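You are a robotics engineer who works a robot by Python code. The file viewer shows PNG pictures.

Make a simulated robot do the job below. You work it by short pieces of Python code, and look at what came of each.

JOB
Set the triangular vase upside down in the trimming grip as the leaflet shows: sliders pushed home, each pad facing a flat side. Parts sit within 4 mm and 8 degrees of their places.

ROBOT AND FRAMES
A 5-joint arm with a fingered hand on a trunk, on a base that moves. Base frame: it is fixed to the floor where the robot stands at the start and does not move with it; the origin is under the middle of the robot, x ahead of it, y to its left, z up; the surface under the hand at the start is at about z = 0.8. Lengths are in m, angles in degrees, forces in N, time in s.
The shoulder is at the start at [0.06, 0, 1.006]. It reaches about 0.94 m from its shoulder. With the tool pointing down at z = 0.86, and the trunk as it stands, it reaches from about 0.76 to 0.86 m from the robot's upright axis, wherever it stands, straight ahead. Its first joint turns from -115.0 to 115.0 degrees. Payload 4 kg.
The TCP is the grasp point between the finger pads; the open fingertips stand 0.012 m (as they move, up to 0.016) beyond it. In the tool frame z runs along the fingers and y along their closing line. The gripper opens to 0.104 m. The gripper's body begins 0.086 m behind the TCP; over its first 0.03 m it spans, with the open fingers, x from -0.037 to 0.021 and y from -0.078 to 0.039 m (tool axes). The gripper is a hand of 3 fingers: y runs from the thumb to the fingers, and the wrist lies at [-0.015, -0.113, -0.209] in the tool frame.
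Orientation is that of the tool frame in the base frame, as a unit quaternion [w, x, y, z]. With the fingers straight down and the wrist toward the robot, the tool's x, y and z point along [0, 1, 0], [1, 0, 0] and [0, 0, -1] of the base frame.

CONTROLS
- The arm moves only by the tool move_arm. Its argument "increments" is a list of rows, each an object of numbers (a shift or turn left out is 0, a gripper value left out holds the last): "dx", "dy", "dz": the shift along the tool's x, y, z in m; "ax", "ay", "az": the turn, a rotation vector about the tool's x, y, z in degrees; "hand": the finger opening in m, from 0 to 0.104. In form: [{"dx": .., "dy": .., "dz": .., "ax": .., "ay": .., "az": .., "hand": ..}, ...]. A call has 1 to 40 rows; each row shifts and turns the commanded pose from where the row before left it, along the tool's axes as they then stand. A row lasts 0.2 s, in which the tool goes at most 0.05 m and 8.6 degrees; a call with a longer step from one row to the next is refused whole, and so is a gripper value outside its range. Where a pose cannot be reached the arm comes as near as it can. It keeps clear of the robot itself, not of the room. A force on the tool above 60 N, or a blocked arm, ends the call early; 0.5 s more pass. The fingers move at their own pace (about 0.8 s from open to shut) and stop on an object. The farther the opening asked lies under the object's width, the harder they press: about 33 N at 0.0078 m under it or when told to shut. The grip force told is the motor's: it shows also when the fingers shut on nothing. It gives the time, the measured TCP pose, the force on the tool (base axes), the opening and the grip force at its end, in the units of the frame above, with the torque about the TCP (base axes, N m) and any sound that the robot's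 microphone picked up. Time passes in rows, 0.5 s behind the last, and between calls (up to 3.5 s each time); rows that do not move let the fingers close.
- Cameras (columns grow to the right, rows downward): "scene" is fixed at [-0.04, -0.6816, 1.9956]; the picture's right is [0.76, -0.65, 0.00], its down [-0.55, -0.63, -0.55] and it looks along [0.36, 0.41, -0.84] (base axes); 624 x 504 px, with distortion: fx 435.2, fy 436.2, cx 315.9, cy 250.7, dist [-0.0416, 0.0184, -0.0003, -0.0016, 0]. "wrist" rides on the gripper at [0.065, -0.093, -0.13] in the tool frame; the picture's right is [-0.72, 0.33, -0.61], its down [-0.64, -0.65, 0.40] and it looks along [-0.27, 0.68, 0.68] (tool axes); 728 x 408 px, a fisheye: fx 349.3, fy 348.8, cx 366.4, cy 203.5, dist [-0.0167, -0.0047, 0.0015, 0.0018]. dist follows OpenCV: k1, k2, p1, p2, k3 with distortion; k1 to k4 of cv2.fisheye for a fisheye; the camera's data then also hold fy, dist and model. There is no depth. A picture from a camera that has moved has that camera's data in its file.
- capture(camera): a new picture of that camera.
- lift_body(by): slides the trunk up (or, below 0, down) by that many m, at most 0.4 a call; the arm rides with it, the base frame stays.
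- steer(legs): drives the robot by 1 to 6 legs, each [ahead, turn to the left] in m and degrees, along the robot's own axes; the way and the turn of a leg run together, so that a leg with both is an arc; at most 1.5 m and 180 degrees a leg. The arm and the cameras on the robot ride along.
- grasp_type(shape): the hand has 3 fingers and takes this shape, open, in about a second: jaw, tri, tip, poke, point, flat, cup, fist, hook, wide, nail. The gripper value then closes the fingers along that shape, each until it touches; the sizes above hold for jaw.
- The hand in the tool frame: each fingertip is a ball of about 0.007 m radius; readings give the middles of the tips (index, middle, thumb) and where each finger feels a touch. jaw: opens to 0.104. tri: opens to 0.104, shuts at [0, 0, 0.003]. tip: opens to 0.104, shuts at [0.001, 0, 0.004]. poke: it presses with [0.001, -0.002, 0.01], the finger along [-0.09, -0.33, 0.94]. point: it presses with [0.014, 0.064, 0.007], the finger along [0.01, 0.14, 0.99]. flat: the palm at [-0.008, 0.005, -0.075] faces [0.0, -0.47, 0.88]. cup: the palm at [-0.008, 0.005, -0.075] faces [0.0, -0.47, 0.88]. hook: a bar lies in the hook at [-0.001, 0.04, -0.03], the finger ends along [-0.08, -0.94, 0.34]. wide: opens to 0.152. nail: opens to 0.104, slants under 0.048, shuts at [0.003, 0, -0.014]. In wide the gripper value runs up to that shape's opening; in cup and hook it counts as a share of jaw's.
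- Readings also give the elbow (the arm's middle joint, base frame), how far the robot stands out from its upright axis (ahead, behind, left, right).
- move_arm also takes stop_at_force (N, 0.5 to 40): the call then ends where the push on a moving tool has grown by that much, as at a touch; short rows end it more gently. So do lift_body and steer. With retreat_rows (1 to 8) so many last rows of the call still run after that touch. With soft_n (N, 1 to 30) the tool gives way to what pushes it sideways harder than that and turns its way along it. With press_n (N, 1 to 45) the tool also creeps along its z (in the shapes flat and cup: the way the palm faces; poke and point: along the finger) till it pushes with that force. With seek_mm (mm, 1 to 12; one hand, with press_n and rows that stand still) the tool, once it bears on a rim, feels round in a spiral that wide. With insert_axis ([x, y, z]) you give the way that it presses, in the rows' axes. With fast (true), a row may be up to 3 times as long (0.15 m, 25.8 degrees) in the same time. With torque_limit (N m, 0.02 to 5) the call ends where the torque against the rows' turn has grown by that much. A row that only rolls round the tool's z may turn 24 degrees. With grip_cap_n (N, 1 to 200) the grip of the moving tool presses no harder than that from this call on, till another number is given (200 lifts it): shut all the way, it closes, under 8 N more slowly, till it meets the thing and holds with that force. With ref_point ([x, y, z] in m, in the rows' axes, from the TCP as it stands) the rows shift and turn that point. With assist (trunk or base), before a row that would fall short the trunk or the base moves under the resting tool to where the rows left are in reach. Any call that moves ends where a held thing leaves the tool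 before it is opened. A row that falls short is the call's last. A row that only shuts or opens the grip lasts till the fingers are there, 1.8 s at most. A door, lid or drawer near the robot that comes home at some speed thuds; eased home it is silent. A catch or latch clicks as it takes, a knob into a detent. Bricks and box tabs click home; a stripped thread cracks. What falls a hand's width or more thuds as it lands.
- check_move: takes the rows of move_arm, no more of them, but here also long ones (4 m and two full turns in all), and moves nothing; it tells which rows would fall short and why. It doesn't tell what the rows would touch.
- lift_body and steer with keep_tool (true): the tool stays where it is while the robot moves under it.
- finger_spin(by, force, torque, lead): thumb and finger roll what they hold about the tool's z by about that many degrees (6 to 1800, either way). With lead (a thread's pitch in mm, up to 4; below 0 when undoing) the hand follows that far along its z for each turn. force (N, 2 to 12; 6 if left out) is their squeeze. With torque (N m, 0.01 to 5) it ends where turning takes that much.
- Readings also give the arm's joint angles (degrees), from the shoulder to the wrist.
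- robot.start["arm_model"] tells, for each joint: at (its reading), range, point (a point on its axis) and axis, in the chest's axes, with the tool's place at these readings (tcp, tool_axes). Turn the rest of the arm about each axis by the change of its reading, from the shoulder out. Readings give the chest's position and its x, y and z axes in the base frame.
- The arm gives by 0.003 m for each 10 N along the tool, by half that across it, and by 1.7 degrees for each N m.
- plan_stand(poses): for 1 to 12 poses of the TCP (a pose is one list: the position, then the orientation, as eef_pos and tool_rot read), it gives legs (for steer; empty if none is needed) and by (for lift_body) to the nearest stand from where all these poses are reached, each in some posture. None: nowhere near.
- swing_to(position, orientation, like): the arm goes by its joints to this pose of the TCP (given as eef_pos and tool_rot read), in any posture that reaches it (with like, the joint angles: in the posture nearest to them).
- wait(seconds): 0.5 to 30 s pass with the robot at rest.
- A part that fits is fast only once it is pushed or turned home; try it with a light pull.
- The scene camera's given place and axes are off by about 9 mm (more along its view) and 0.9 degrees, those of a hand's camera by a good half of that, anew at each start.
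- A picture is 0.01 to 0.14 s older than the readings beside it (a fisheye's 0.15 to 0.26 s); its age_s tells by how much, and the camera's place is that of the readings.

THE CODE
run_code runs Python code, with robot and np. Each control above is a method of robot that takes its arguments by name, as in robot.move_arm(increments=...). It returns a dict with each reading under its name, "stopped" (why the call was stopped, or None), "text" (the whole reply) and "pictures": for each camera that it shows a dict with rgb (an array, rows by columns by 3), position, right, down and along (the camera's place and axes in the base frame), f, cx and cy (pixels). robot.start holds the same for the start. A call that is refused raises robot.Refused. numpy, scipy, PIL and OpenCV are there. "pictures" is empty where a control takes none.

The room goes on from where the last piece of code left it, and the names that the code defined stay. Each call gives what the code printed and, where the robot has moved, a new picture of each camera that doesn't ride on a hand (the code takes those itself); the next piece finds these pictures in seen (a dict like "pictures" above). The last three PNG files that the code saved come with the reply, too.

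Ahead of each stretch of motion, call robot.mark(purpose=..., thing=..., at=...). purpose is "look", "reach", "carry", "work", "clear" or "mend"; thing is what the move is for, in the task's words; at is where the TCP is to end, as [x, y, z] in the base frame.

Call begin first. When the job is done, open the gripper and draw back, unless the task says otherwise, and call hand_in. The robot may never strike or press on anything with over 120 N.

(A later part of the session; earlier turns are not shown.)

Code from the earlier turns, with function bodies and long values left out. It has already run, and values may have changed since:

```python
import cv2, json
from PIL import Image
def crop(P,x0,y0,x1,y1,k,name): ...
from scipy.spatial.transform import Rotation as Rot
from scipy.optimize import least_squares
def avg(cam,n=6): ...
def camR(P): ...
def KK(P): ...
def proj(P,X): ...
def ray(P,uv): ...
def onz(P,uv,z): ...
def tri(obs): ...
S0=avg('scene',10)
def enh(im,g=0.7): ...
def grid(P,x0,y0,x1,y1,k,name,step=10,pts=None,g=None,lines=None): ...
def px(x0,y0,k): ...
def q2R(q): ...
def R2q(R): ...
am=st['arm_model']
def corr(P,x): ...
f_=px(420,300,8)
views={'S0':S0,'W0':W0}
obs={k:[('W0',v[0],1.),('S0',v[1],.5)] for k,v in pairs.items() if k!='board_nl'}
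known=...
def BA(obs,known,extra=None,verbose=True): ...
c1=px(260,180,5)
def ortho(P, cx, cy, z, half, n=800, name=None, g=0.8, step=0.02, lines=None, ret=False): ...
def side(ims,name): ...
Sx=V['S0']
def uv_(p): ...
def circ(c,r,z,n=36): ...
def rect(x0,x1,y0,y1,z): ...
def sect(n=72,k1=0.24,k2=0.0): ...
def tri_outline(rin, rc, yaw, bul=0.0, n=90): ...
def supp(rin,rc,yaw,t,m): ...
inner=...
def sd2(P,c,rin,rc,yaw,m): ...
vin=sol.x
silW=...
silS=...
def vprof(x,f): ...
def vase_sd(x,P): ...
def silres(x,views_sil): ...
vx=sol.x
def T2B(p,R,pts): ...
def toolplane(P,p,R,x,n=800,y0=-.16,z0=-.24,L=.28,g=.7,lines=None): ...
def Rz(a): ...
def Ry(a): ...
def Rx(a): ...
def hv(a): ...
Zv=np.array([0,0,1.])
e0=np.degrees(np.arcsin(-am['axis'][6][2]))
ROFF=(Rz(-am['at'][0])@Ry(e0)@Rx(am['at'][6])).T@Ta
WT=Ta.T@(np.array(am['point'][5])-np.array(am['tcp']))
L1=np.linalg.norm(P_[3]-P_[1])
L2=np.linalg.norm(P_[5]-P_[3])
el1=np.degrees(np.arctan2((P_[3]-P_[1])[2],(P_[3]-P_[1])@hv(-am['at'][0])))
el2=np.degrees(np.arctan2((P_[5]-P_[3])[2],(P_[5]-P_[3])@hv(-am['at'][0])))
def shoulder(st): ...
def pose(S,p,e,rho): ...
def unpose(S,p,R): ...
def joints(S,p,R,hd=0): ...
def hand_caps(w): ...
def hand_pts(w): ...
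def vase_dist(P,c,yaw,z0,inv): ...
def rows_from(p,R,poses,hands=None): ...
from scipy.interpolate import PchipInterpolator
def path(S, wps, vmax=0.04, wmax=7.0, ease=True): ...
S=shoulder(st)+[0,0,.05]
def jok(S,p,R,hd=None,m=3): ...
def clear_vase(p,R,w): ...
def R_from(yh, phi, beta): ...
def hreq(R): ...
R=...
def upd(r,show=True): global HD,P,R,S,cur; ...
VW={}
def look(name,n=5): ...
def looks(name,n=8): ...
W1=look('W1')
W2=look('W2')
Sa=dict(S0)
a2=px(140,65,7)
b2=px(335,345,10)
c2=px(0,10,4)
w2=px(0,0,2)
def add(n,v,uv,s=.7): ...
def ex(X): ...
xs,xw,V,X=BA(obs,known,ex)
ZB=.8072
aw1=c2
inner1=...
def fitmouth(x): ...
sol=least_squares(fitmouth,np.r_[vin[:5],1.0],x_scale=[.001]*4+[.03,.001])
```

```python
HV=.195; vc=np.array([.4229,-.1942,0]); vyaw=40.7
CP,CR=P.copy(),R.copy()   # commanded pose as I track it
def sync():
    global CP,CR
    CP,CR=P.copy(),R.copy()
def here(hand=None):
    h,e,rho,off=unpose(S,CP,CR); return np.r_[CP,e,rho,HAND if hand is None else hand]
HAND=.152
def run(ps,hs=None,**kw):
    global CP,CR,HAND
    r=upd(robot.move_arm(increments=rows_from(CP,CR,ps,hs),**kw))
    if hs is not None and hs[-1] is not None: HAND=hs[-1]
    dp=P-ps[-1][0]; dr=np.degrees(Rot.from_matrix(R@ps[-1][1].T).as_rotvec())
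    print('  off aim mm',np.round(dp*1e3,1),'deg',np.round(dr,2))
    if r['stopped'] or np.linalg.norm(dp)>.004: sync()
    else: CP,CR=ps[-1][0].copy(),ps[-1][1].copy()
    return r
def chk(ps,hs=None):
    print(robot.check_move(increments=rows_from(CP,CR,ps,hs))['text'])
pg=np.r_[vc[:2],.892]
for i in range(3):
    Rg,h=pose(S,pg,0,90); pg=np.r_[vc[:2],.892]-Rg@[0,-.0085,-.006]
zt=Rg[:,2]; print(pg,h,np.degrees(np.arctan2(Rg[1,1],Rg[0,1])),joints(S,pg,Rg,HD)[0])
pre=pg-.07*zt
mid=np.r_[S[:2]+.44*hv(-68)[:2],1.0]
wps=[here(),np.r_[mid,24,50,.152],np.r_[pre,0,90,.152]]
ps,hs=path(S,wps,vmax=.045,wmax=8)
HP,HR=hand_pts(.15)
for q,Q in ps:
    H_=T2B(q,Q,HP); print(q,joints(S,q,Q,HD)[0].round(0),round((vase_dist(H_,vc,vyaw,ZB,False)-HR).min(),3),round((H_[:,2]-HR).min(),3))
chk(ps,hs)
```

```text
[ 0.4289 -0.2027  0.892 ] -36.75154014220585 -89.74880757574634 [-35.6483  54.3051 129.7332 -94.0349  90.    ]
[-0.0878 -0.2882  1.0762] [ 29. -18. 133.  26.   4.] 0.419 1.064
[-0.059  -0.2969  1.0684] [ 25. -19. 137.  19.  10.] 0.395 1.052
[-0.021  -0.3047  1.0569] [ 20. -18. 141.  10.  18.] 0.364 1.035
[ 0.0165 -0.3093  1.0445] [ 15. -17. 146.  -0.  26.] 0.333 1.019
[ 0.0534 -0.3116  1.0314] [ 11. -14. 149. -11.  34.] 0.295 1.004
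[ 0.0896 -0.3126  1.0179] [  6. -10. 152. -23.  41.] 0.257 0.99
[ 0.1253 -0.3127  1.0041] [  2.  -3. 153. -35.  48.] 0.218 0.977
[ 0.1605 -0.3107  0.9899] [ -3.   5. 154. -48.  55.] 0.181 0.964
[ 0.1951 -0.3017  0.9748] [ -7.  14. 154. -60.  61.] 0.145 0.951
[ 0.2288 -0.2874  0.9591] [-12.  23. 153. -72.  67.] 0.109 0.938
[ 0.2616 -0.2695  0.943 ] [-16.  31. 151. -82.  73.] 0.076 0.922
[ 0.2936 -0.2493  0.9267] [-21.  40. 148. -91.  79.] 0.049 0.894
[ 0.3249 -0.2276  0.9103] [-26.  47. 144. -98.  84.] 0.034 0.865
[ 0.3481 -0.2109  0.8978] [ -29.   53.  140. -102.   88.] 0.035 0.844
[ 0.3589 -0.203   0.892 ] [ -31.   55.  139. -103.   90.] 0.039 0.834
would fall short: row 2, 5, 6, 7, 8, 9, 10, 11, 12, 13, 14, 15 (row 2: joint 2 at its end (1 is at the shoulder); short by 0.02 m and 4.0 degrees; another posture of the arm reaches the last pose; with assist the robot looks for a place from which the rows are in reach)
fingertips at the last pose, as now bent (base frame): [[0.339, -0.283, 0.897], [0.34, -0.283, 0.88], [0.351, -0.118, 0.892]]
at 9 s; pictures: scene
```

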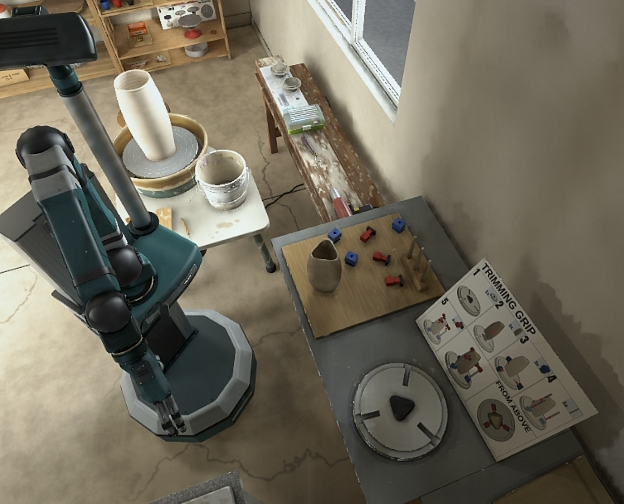

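```python
def fk(S,j,hd):
    h=hd-j[0]; a1=am['at'][1]+el1-j[1]; bend=j[2]-am['at'][3]+(el1-el2); e=j[3]-am['at'][5]+(e0+el2)-(a1-bend)
    w=S+L1*(np.cos(np.radians(a1))*hv(h)+np.sin(np.radians(a1))*Zv)+L2*(np.cos(np.radians(a1-bend))*hv(h)+np.sin(np.radians(a1-bend))*Zv)
    Q=Rz(h)@Ry(e)@Rx(j[4])@ROFF; return w-Q@WT,Q
def resample(f,T,tofk,vmax,wmax,ease):
    tt=np.linspace(0,T,400); Q=f(tt); PS=[tofk(q) for q in Q]
    Rs=Rot.from_matrix([p[1] for p in PS]); Pp=np.array([p[0] for p in PS])
    ds=np.maximum(np.linalg.norm(np.diff(Pp,axis=0),axis=1)/vmax,np.degrees((Rs[:-1].inv()*Rs[1:]).magnitude())/wmax)+1e-9
    cs=np.r_[0,np.cumsum(ds)]; n=int(np.ceil(cs[-1]))
    wgt=np.ones(max(n,1))
    if ease: wgt=np.r_[.35,.75,np.ones(n-2),.75,.35] if n>2 else np.r_[.5,np.ones(n-1),.5]
    Q=f(np.interp(np.cumsum(wgt)/wgt.sum()*cs[-1],cs,tt))
    return [tofk(q) for q in Q],[float(q[5]) for q in Q]
def jpath(wps,vmax=.045,wmax=8.,ease=True):
    wps=np.array(wps,float); J=np.array([np.r_[joints(S,w[:3],pose(S,w[:3],w[3],w[4])[0],HD)[0][:4],w[4:6]] for w in wps])
    seg=[max(np.linalg.norm(b_[:3]-a_[:3])/vmax,np.hypot(*(b_[3:5]-a_[3:5]))/wmax,1e-3) for a_,b_ in zip(wps[:-1],wps[1:])]
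    return resample(PchipInterpolator(np.r_[0,np.cumsum(seg)],J),sum(seg),lambda q:fk(S,q,HD),vmax,wmax,ease)
ps,hs=jpath([here(),np.r_[pre,0,90,.152]])
for q,Q in ps:
    H_=T2B(q,Q,HP); print(q,joints(S,q,Q,HD)[0].round(0),round((vase_dist(H_,vc,vyaw,ZB,False)-HR).min(),3),round((H_[:,2]-HR).min(),3))
chk(ps,hs)
```

```text
[-0.0937 -0.2948  1.0739] [ 29. -16. 132.  26.   3.] 0.423 1.063
[-0.0753 -0.3185  1.0617] [ 27. -13. 132.  20.   7.] 0.406 1.047
[-0.0472 -0.3467  1.0454] [ 23.  -8. 133.  12.  12.] 0.382 1.027
[-0.0152 -0.3705  1.029 ] [ 19.  -4. 133.   3.  18.] 0.357 1.007
[ 0.02   -0.3893  1.0127] [ 15.   1. 134.  -5.  23.] 0.33 0.988
[ 0.0577 -0.4026  0.9967] [ 11.   5. 134. -13.  29.] 0.301 0.97
[ 0.0973 -0.4097  0.9812] [  7.  10. 135. -22.  35.] 0.272 0.953
[ 0.1377 -0.4104  0.9662] [  3.  15. 135. -31.  41.] 0.241 0.938
[ 0.1779 -0.4043  0.9521] [ -1.  20. 135. -40.  47.] 0.209 0.924
[ 0.2169 -0.3914  0.939 ] [ -5.  25. 136. -49.  53.] 0.171 0.912
[ 0.2533 -0.3717  0.9271] [-10.  30. 136. -58.  59.] 0.13 0.902
[ 0.286  -0.3457  0.9167] [-14.  35. 137. -67.  66.] 0.089 0.894
[ 0.3134 -0.3148  0.9079] [-18.  40. 137. -76.  72.] 0.05 0.889
[ 0.3345 -0.2806  0.901 ] [-22.  45. 138. -85.  78.] 0.015 0.87
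[ 0.3495 -0.2442  0.8958] [-26.  50. 138. -94.  84.] 0.006 0.852
[ 0.3567 -0.2162  0.893 ] [ -29.   53.  138. -101.   88.] 0.026 0.839
[ 0.3589 -0.203   0.892 ] [ -31.   55.  139. -103.   90.] 0.039 0.834
every row is in reach
fingertips at the last pose, as now bent (base frame): [[0.339, -0.283, 0.897], [0.34, -0.283, 0.88], [0.351, -0.118, 0.892]]
at 9 s; pictures: scene
```

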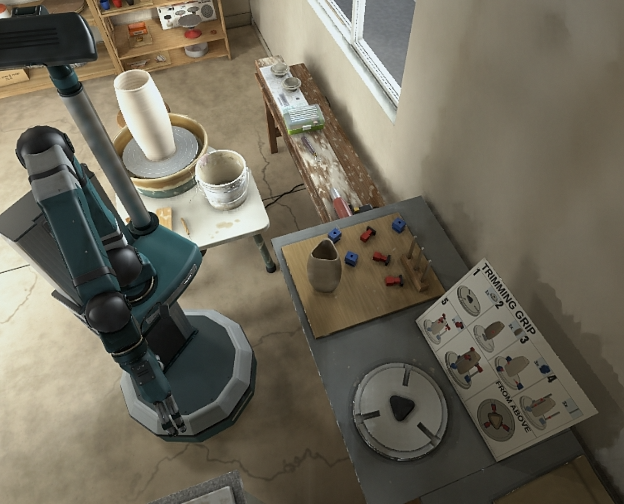

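```python
pre=pg-.09*zt
mid=np.r_[S[:2]+.485*hv(-58)[:2],.93]
ps,hs=jpath([here(),np.r_[mid,9,70,.152],np.r_[pre,0,90,.152]])
cl=[]
for q,Q in ps:
    H_=T2B(q,Q,HP); cl.append((vase_dist(H_,vc,vyaw,ZB,False)-HR).min()); print(q,joints(S,q,Q,HD)[0].round(0),round(cl[-1],3),round((H_[:,2]-HR).min(),3))
t_=robot.check_move(increments=rows_from(CP,CR,ps,hs))['text']; print(t_)
if min(cl)>.022 and t_.startswith('every'):
    run(ps,hs); W3=look('W3'); crop(enh(W3['rgb']),0,0,728,408,2,'a.png')
```

```text
[-0.0964 -0.2937  1.0702] [ 30. -16. 133.  25.   3.] 0.423 1.059
[-0.0832 -0.3156  1.051 ] [ 28. -13. 135.  16.   8.] 0.405 1.034
[-0.0597 -0.342   1.0271] [ 25.  -8. 138.   3.  15.] 0.381 1.005
[-0.0306 -0.3627  1.0071] [ 21.  -3. 140. -10.  22.] 0.355 0.98
[ 0.0023 -0.3767  0.9911] [ 17.   2. 142. -22.  29.] 0.329 0.96
[ 0.0379 -0.384   0.9784] [ 14.   7. 144. -33.  36.] 0.303 0.945
[ 0.0752 -0.3845  0.968 ] [  9.  12. 145. -44.  43.] 0.276 0.935
[ 0.113  -0.3785  0.9591] [  5.  18. 146. -54.  49.] 0.244 0.926
[ 0.1504 -0.3661  0.9507] [  1.  23. 146. -64.  56.] 0.205 0.92
[ 0.1862 -0.3477  0.9421] [ -4.  28. 147. -73.  62.] 0.165 0.914
[ 0.2194 -0.3236  0.9328] [ -9.  34. 147. -81.  68.] 0.126 0.909
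[ 0.2506 -0.296   0.9232] [-13.  39. 146. -89.  74.] 0.089 0.894
[ 0.2818 -0.2682  0.9144] [-18.  45. 145. -95.  80.] 0.057 0.875
[ 0.311  -0.2386  0.9047] [ -24.   50.  143. -101.   85.] 0.038 0.856
[ 0.3307 -0.2148  0.8963] [ -27.   54.  142. -105.   88.] 0.04 0.841
[ 0.3389 -0.2031  0.892 ] [ -29.   55.  141. -106.   90.] 0.046 0.834
every row is in reach
fingertips at the last pose, as now bent (base frame): [[0.317, -0.282, 0.897], [0.318, -0.283, 0.88], [0.334, -0.118, 0.892]]
t 13.0 stop None P [ 0.3409 -0.2033  0.8913] herho [-43.3   0.1  89.8   0.2] S [-0.029   0.0953  1.0658] base [-0.0453, 0.1488, -72.4]
  F [-0.3, -1.2, -0.2] T [0.04, -0.04, -0.01] gap 0.1519 grip 0.0 J [-29.3, 55.3, 0.0, 140.7, 0.0, -105.9, 89.9]
  | joints allow a turn about the tool's z of: [10.0, -10.0]
  off aim mm [ 2.  -0.2 -0.7] deg [-0.07  0.17  0.22]
at 13 s; pictures: scene, a.png
```

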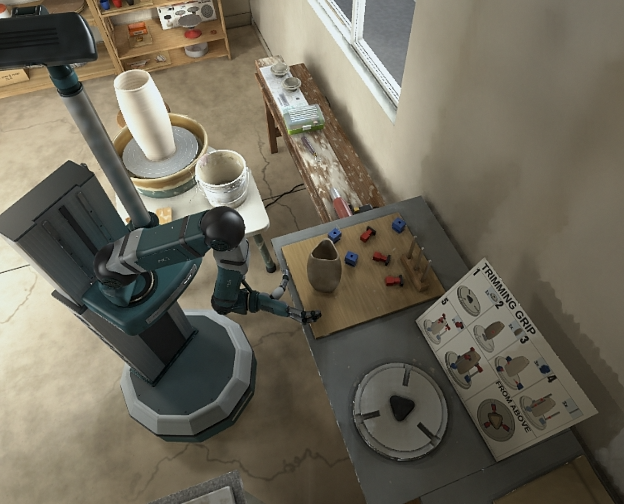

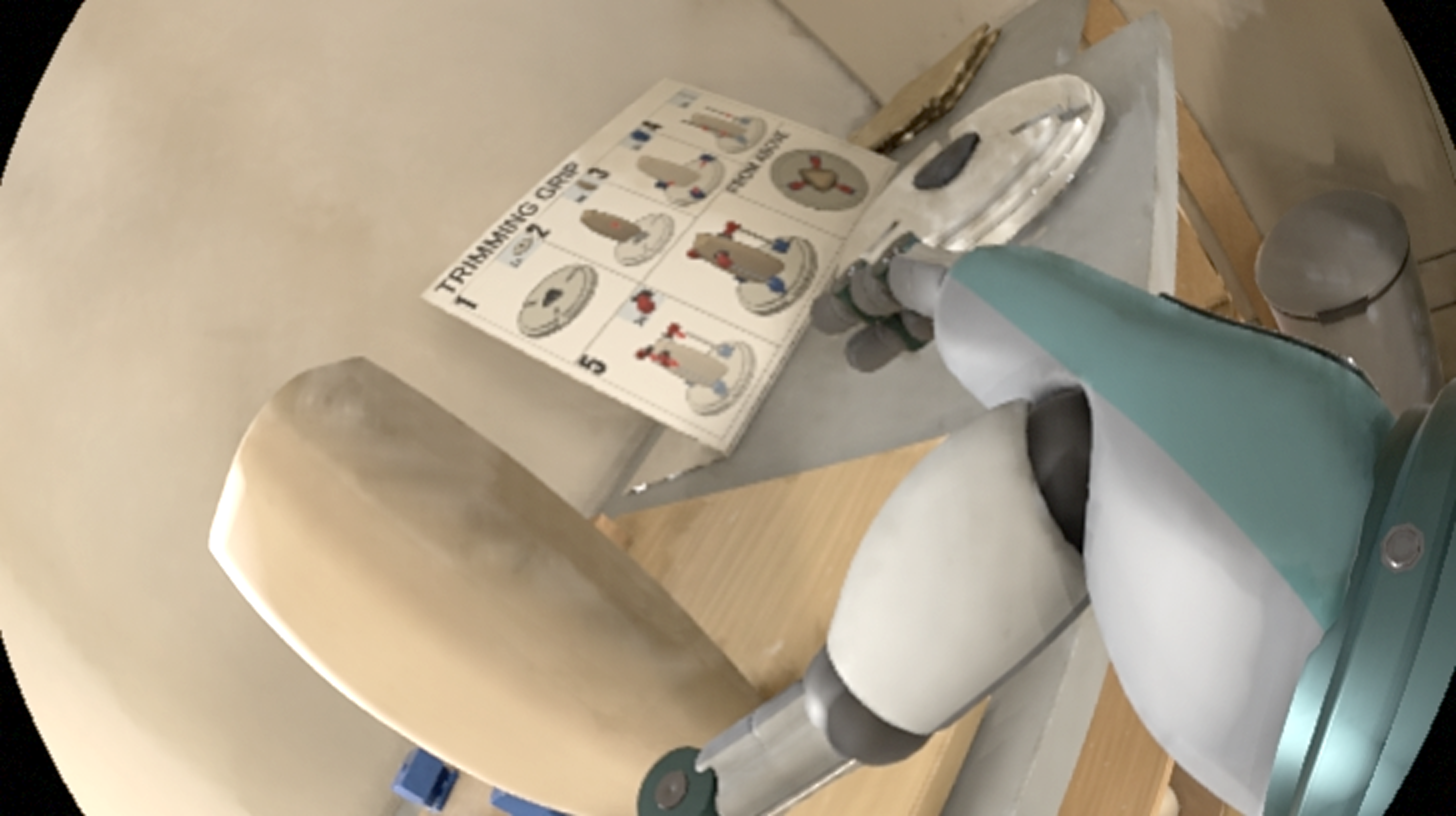

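```python
def vase_lines(c,yaw,z0,inv,T=None,fs=np.linspace(0,1,9)):
    L=[]
    for f in fs:
        s=vprof(vx[5:8],f); o=tri_outline(vx[2]*s,vx[3]*s,np.radians(yaw),n=36); o=np.r_[o,o[:1]]
        z=z0+HV*(1-f if inv else f); q=np.c_[o+c[:2],np.full(len(o),z)]
        L.append(q if T is None else T(q))
    return L
Wc=lambda n: corr(views[n],xw)
grid(Wc('W3'),80,140,480,408,4,'a.png',lines=vase_lines(vc,vyaw,ZB,False),step=20,g=.9)
grid(W3,200,30,570,240,4,'b.png',step=20,g=1)
side([toolplane(Wc('W3'),P,R,0.012,y0=-.11,z0=-.15,L=.22)],'c.png')
```

```text
at 13 s; pictures: a.png, b.png, c.png
```

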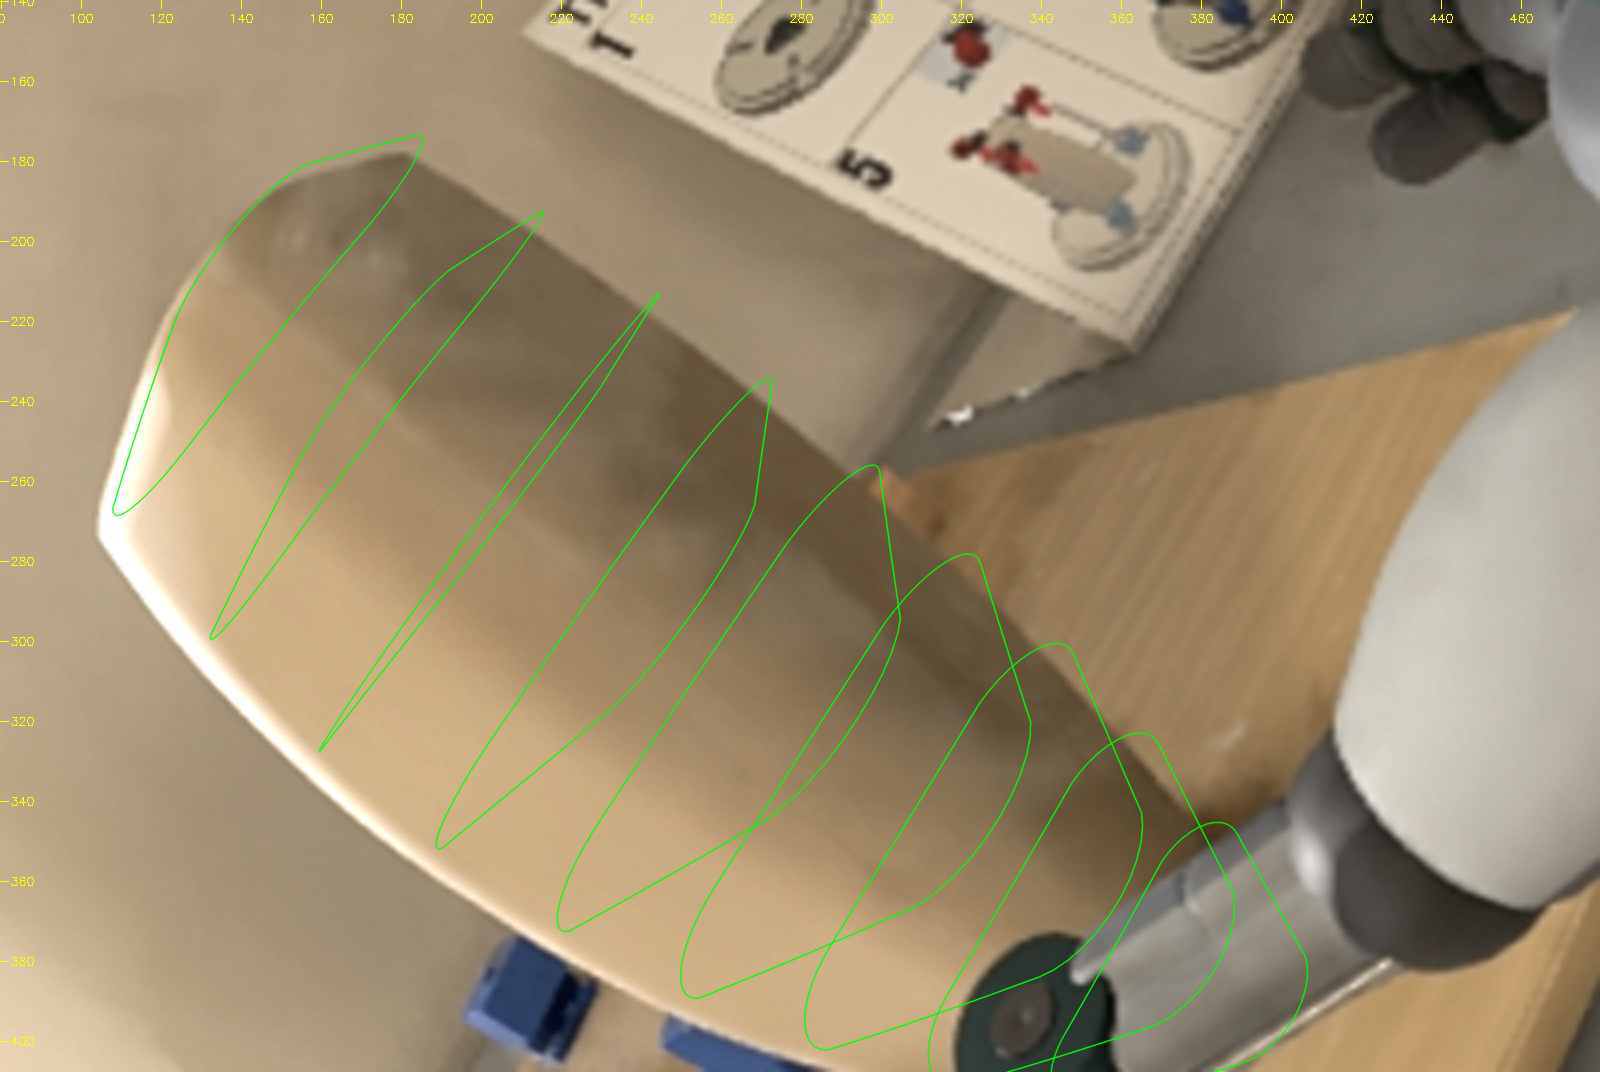

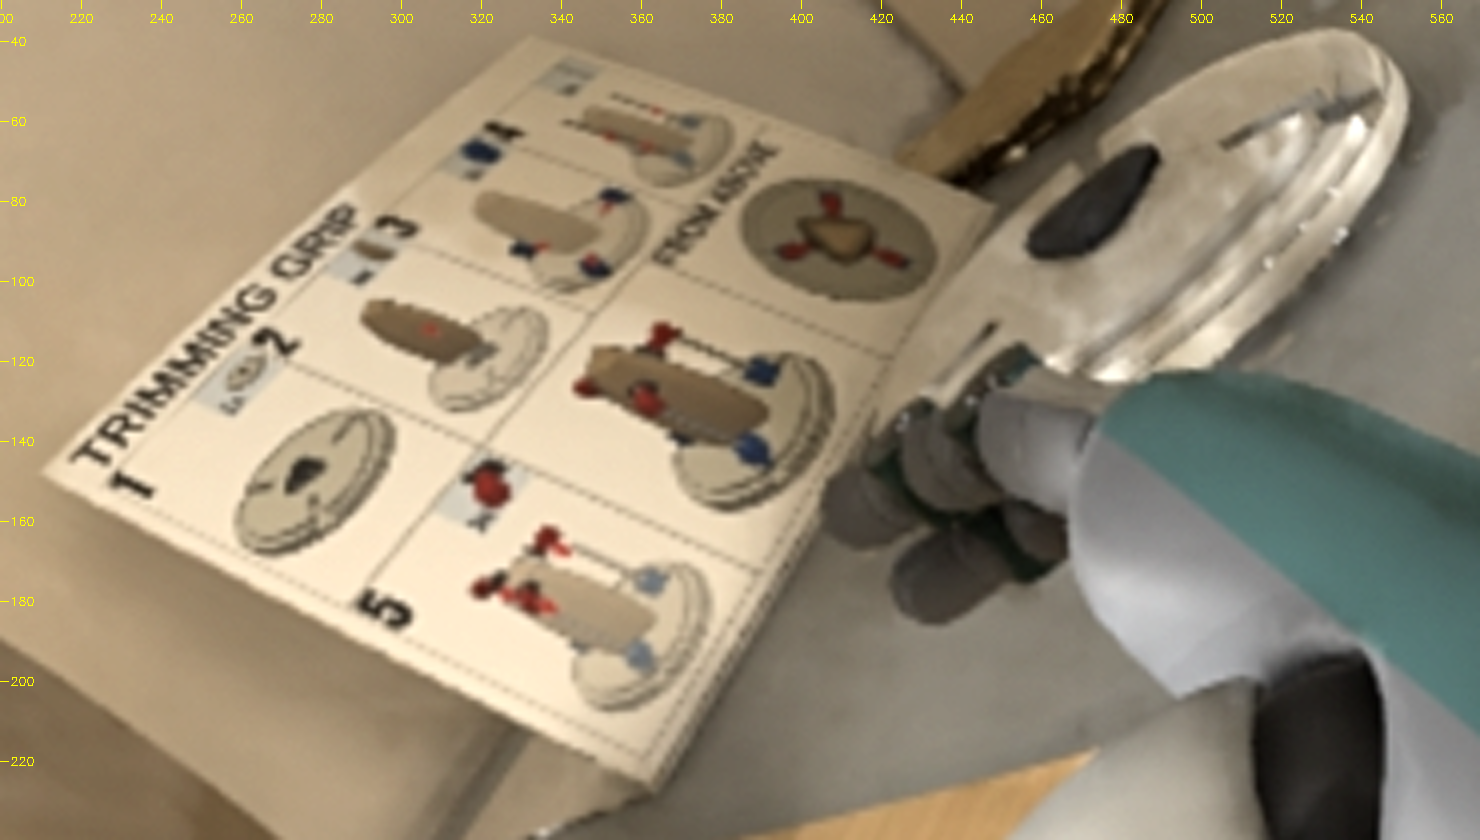

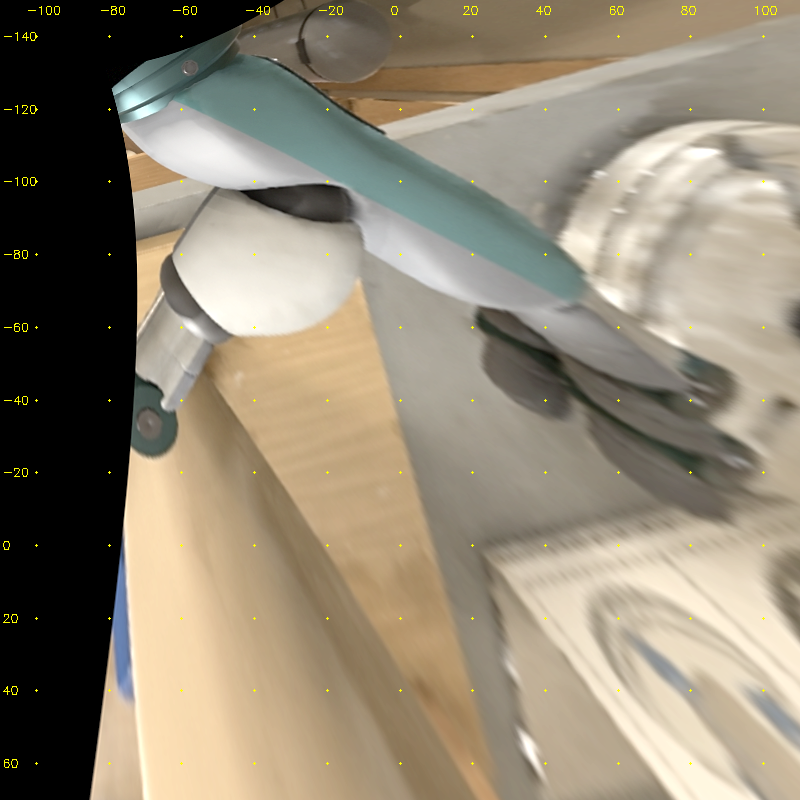

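```python
b3=px(200,30,4); a3=px(80,140,4)
add('leafTL','W3',b3(41,472),1.); add('one','W3',b3(133,487),.7); add('leafBL','W3',b3(652,793),1.)
add('leafTR','W3',b3(530,35),1.); add('leafTR','S0',(992/5+400-.4,835/5+245-.4))
add('five','W3',b3(385,610),.7); add('five','S0',c1(925,607),.5)
add('leafBR','W3',b3(994,207),1.); add('leafBR','S0',(485/5+400-.4,1085/5+245-.4)); add('leafBR','W2',px(80,0,6)(1363,407),1.)
import io,contextlib
def quietBA(n=3):
    global xs,xw,V,X
    f=io.StringIO()
    with contextlib.redirect_stdout(f): xs,xw,V,X=BA(obs,known,ex)
    return f.getvalue().split('\n')
o=quietBA(); print(o[0]); print('\n'.join(l for l in o if 'W3' in l or 'hole' in l or l[:3] in('s1a','s2a','s3a','spe','sp1')))
sil3=np.array([a3(*p) for p in [(400,153),(520,225),(620,297),(750,393),(860,482),(1000,615),(1100,715),(1190,810),(300,178),(230,240),(160,340),(115,465),(100,535),(165,630),(250,727),(340,810),(450,890),(560,955),(700,1020)]])
sil1=np.array([c2(*p) for p in [(940,778),(870,825),(810,890),(770,965),(753,1040),(756,1120),(772,1200),(790,1265),(1090,1265),(1180,1190),(1270,1100),(1320,1040),(1333,985),(1310,915),(1200,850),(1080,785),(1000,765)]])
def fitv(x):
    global HV
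    HV=x[8]; return silres(x[:8],[(V['W0'],silW),(V['S0'],silS),(V['W1'],sil1),(V['W3'],sil3)])[:-3]
sol=least_squares(fitv,np.r_[vx,.195],x_scale=[.001]*4+[.03]*4+[.001],diff_step=1e-3); vx=sol.x[:8]; HV=sol.x[8]
print(sol.x,np.degrees(vx[4]),np.round(sol.fun*1e3,1))
for f in np.linspace(0,1,11): print(round(f,1),vprof(vx[5:8],f)*vx[2:4])
sol=least_squares(fitmouth,np.r_[vin[:5],1.0],x_scale=[.001]*4+[.03,.001]); print(sol.x,np.degrees(sol.x[4]))
```

```text
scene [-0.2374 -4.8019 -9.6168] [0.6647 0.3517 0.5682] wrist [-2.4349  0.5741  2.1055] [ 0.579   0.3805 -0.1489] sd [1.0554 1.1372 1.3691] [0.1625 0.1526 0.1543]
A_hole [ 0.566  -0.087   0.8472] [('W0', [0.3, -0.4]), ('S0', [-0.1, 0.2]), ('W1', [-0.3, 0.1])]
B_hole [ 0.5453 -0.1893  0.8472] [('W0', [0.0, -0.3]), ('S0', [0.0, 0.2]), ('W1', [-0.2, 0.2])]
C_hole [ 0.7606 -0.1987  0.8472] [('W0', [-0.0, -0.0]), ('S0', [0.0, -0.2]), ('W1', [0.1, 0.3])]
speck [ 0.6884 -0.2479  0.8103] [('W0', [-0.2, 0.2]), ('S0', [0.1, 0.1]), ('W1', [-0.2, -0.1])]
leafTL [ 0.691  -0.5146  1.0676] [('W0', [0.1, 0.8]), ('S0', [0.1, -0.5]), ('W3', [0.4, 0.1])]
one [ 0.6648 -0.5208  1.03  ] [('W0', [-0.3, 0.2]), ('S0', [0.0, -0.2]), ('W3', [0.2, -0.2])]
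s1a [ 0.3746 -0.5855  0.8315] [('W2', [-0.2, 0.1]), ('S0', [0.1, 0.1])]
s2a [ 0.2714 -0.5775  0.8315] [('W2', [-0.0, -0.0]), ('S0', [-0.0, 0.0])]
s3a [ 0.3302 -0.6699  0.8315] [('W2', [-0.3, -0.2]), ('S0', [-0.1, 0.1]), ('W0', [0.7, 0.4])]
sp1 [ 0.301  -0.4332  0.8004] [('W2', [0.1, -0.2]), ('S0', [-0.2, -0.0])]
leafBL [ 0.5503 -0.4664  0.8018] [('W2', [-0.4, -0.0]), ('W1', [-0.2, 0.2]), ('S0', [0.3, -0.0]), ('W3', [0.1, -0.3])]
leafTR [ 0.5499 -0.9126  1.071 ] [('W3', [0.1, -0.0]), ('S0', [0.0, -0.0])]
five [ 0.6023 -0.5017  0.915 ] [('W3', [0.2, -0.1]), ('S0', [0.0, -0.2])]
leafBR [ 0.4081 -0.865   0.8087] [('W3', [0.3, 0.1]), ('S0', [-0.1, 0.1]), ('W2', [-0.0, -0.5])]
[ 0.4232 -0.1938  0.0308  0.046   0.7599  0.733   1.0813  1.2029  0.1952] 43.5402940099997 [-0.5  0.1 -0.6 -1.  -1.5 -1.2 -1.4 -1.5  0.1  0.7 -0.   1.4  1.3  0.2
 -0.2 -0.3 -0.6 -0.6 -0.2  0.2  0.2 -0.8 -0.8 -0.8 -0.3  0.5  0.5 -0.4
 -0.8 -0.9 -0.8 -0.6 -0.2  0.9  0.  -0.5  1.6  2.3  1.2  0.1  0.3  0.5
  0.1 -0.7  0.2 -0.2 -0.9 -1.4 -1.5 -0.8 -0.2 -0.6 -0.7  0.3  1.4  1.2
 -0.3  0.5  0.8  1.9  0.3 -0.4 -1.  -1.2 -0.6 -0.1 -0.4  0.1  0.8 -0.9
 -0.5  0.8  0.5  1.2  2.2  2.5  2.6  2.   1.5  1. ]
0.0 [0.0226 0.0337]
0.1 [0.0269 0.0402]
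0.2 [0.0305 0.0455]
0.3 [0.0333 0.0497]
0.4 [0.0353 0.0528]
0.5 [0.0366 0.0546]
0.6 [0.037  0.0553]
0.7 [0.0367 0.0548]
0.8 [0.0355 0.0531]
0.9 [0.0336 0.0501]
1.0 [0.0308 0.046 ]
[ 0.4234 -0.1942  0.0268  0.0388  0.71    1.0024] 40.67764058001847
at 13 s; pictures: none, as the robot has not moved
```

```python
ZB=.8103; HV=1.0024-ZB; vc=np.array([.4234,-.1938,0]); ZD=.8315
DC=np.r_[np.mean([X[k][:2] for k in('s1a','s1b','s2a','s2b','s3a','s3b')],0),0]; print(DC)
for i in range(3):
    Rg,h=pose(S,pg,0,90); pg=np.r_[vc[:2],.895]-Rg@[0,-.0085,-.005]
pg=pg-np.array([.001,0,0])
ps,hs=path(S,[here(),np.r_[pg,0,90,.135]],vmax=.02)
run(ps,hs)
run([(CP,CR)]*2,[.11,.07],grip_cap_n=7)
print(cur['fingertips'])
W4=look('W4'); 
grid(Wc('W4'),0,0,728,408,2,'a.png',lines=vase_lines(vc,vyaw,ZB,False),step=40,g=.9)
S4=looks('S4'); grid(S4,250,215,370,335,8,'b.png',g=.8)
```

```text
[ 0.3205 -0.611   0.    ]
t 14.9 stop None P [ 0.4279 -0.2008  0.8946] herho [-36.6   0.1  90.1  -0. ] S [-0.0289  0.0952  1.0657] base [-0.0453, 0.1488, -72.4]
  F [0.2, -0.3, -1.0] T [-0.01, -0.01, 0.02] gap 0.1345 grip 0.1 J [-35.7, 53.8, 0.0, 130.2, 0.0, -93.9, 90.2]
  | joints allow a turn about the tool's z of: [10.0, -10.0]
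  off aim mm [ 0.5  1.5 -0.4] deg [0.17 0.   0.14]
t 17.4 stop None P [ 0.428  -0.2005  0.8943] herho [-36.6   0.1  90.2   0. ] S [-0.029   0.0951  1.0657] base [-0.0453, 0.1487, -72.4]
  F [-0.9, -1.3, -0.8] T [0.03, 0.02, 0.01] gap 0.0876 grip 7.4 J [-35.7, 53.8, 0.0, 130.2, 0.0, -93.8, 90.2]
  | mean force: [-0.18, -0.34, -0.18]
  | touch: [[0.0062, 0.0432, 0.0056], [-0.0098, 0.0421, 0.0053], [0.002, -0.0387, -0.0285]]
  | joints allow a turn about the tool's z of: [10.0, -10.0]
  off aim mm [ 0.6  1.8 -0.7] deg [0.25 0.   0.22]
[[0.006, 0.0475, 0.004], [-0.0111, 0.0471, 0.0033], [-0.0003, -0.0543, 0.002]]
at 17 s; pictures: scene, a.png, b.png
```

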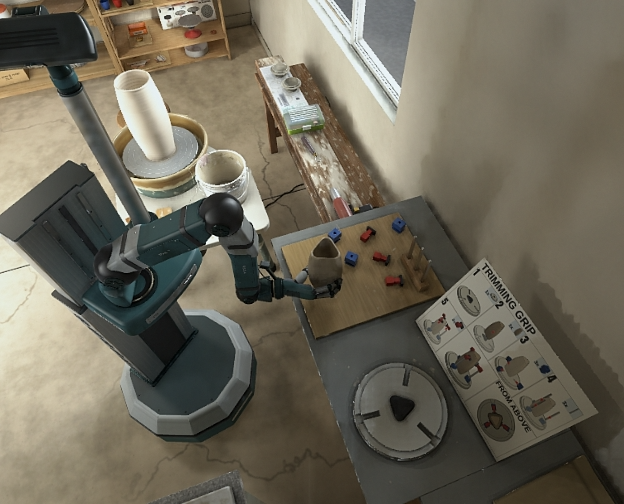

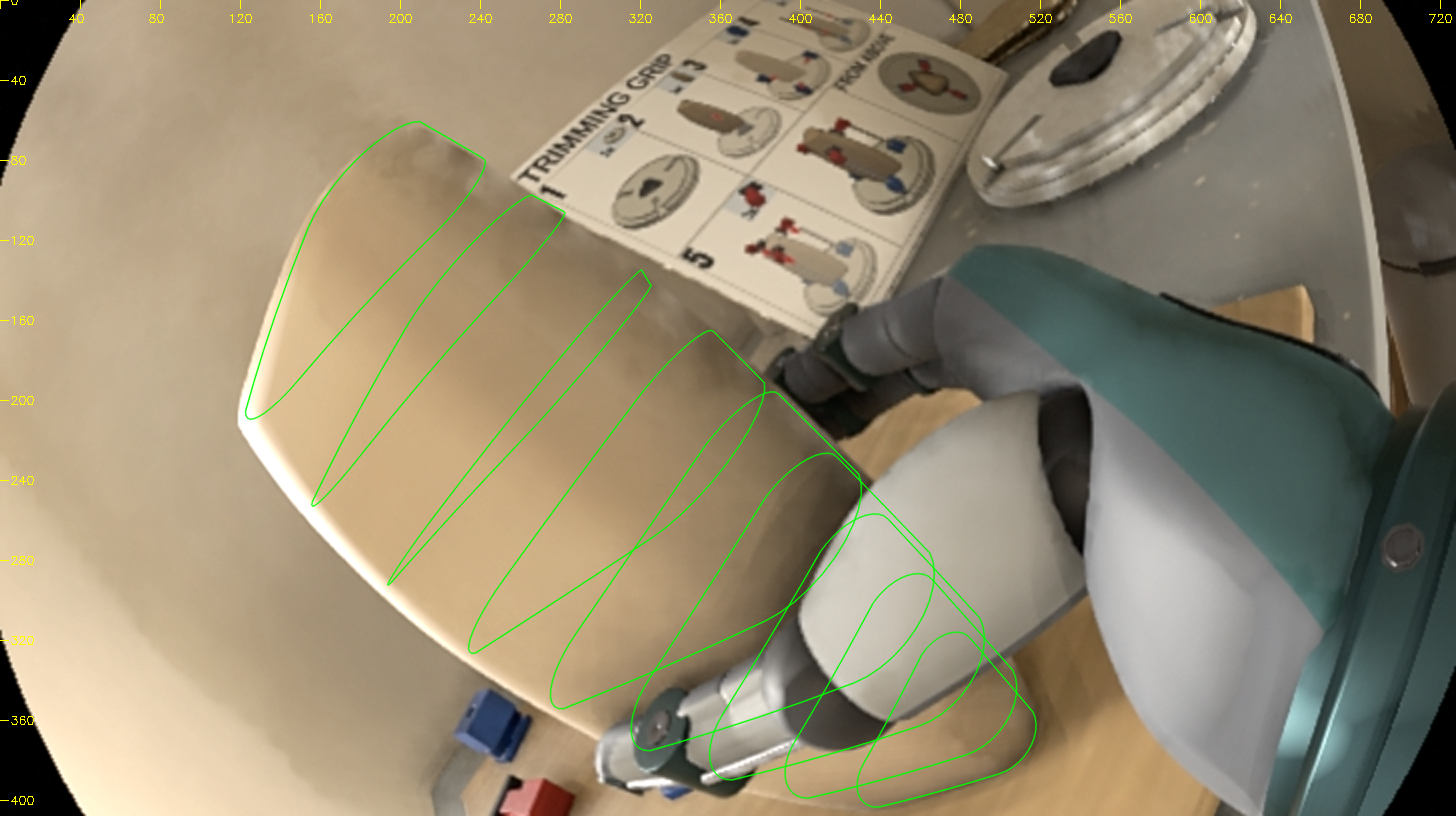

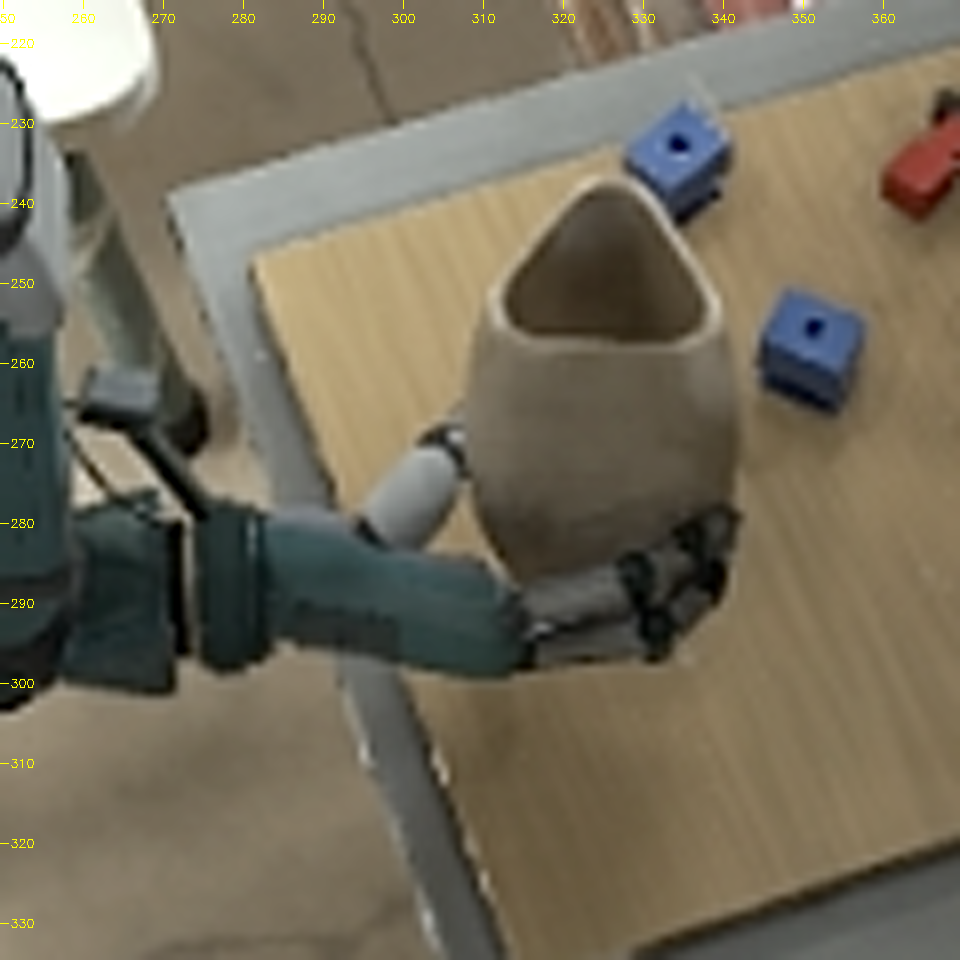

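```python
Ltmp=vase_lines(vc,vyaw,ZB,False,fs=[0,.5,1])
side([ortho(corr(VW['S2'],xs),0.424,-0.196,1.0024,0.06,600,lines=Ltmp[2:]),ortho(S4,0.424,-0.196,1.0024,0.06,600,lines=Ltmp[2:])],'a.png')
grid(Wc('W4'),100,40,540,408,3,'b.png',step=20,g=1)
```

```text
at 17 s; pictures: a.png, b.png
```

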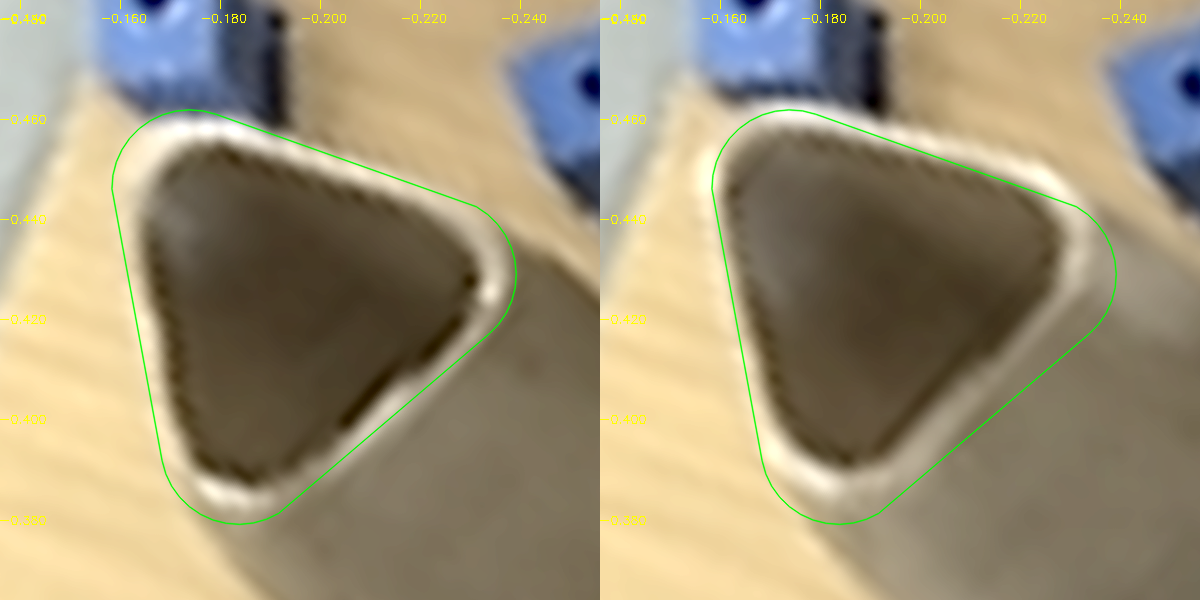

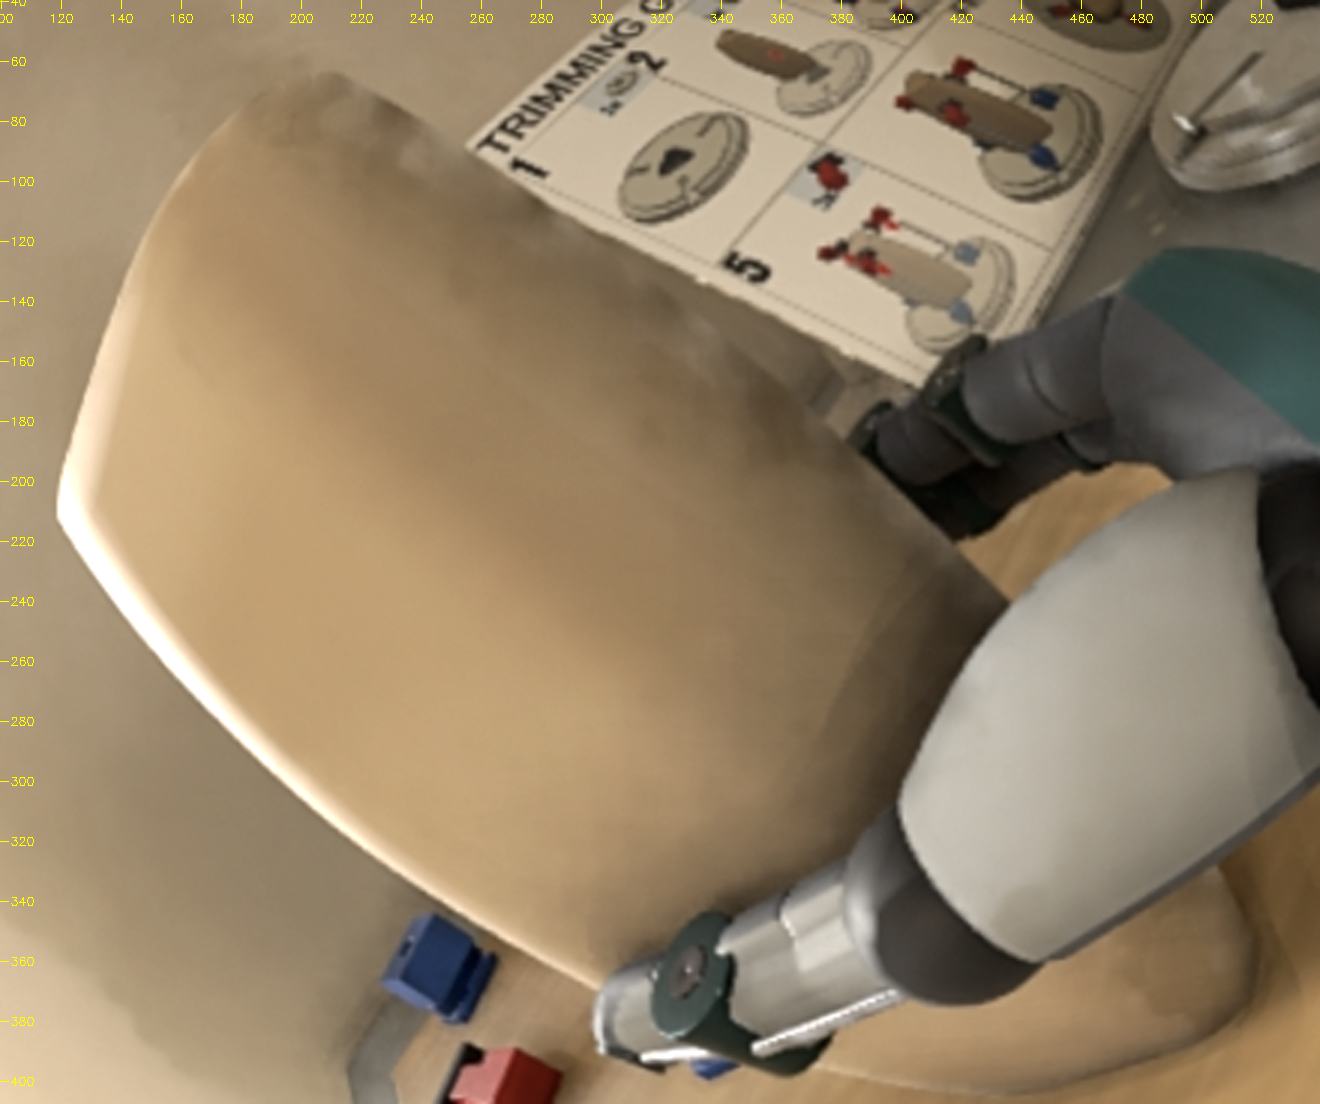

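```python
run([(CP,CR)]*2,[.06,.06],grip_cap_n=22); print(cur['fingertips'])
W5=look('W5'); S5=looks('S5')
side([ortho(S4,0.424,-0.196,1.0024,0.06,600,lines=Ltmp[2:]),ortho(S5,0.424,-0.196,1.0024,0.06,600,lines=Ltmp[2:])],'a.png')
Image.fromarray(np.dstack([cv2.resize(W[ 'rgb'][...,1],None,fx=2,fy=2) for W in (W4,W5,W5)])).save('b.png')
```

```text
t 18.0 stop None P [ 0.427  -0.2006  0.8932] herho [-36.8   0.1  90.2   0.2] S [-0.029   0.0951  1.0657] base [-0.0453, 0.1488, -72.4]
  F [-1.3, -1.0, -0.5] T [0.06, 0.01, 0.01] gap 0.0858 grip 22.4 J [-35.8, 53.8, 0.0, 130.3, 0.0, -93.8, 90.2]
  | mean force: [-1.49, -1.25, 0.25]
  | touch: [[0.0062, 0.0436, 0.005], [-0.011, 0.0424, 0.0049], [0.001, -0.0474, 0.0042]]
  | joints allow a turn about the tool's z of: [10.0, -10.0]
  off aim mm [-0.4  1.7 -1.8] deg [0.25 0.   0.22]
[[0.006, 0.0475, 0.004], [-0.0115, 0.0462, 0.004], [-0.0001, -0.0519, 0.0037]]
at 18 s; pictures: scene, a.png, b.png
```

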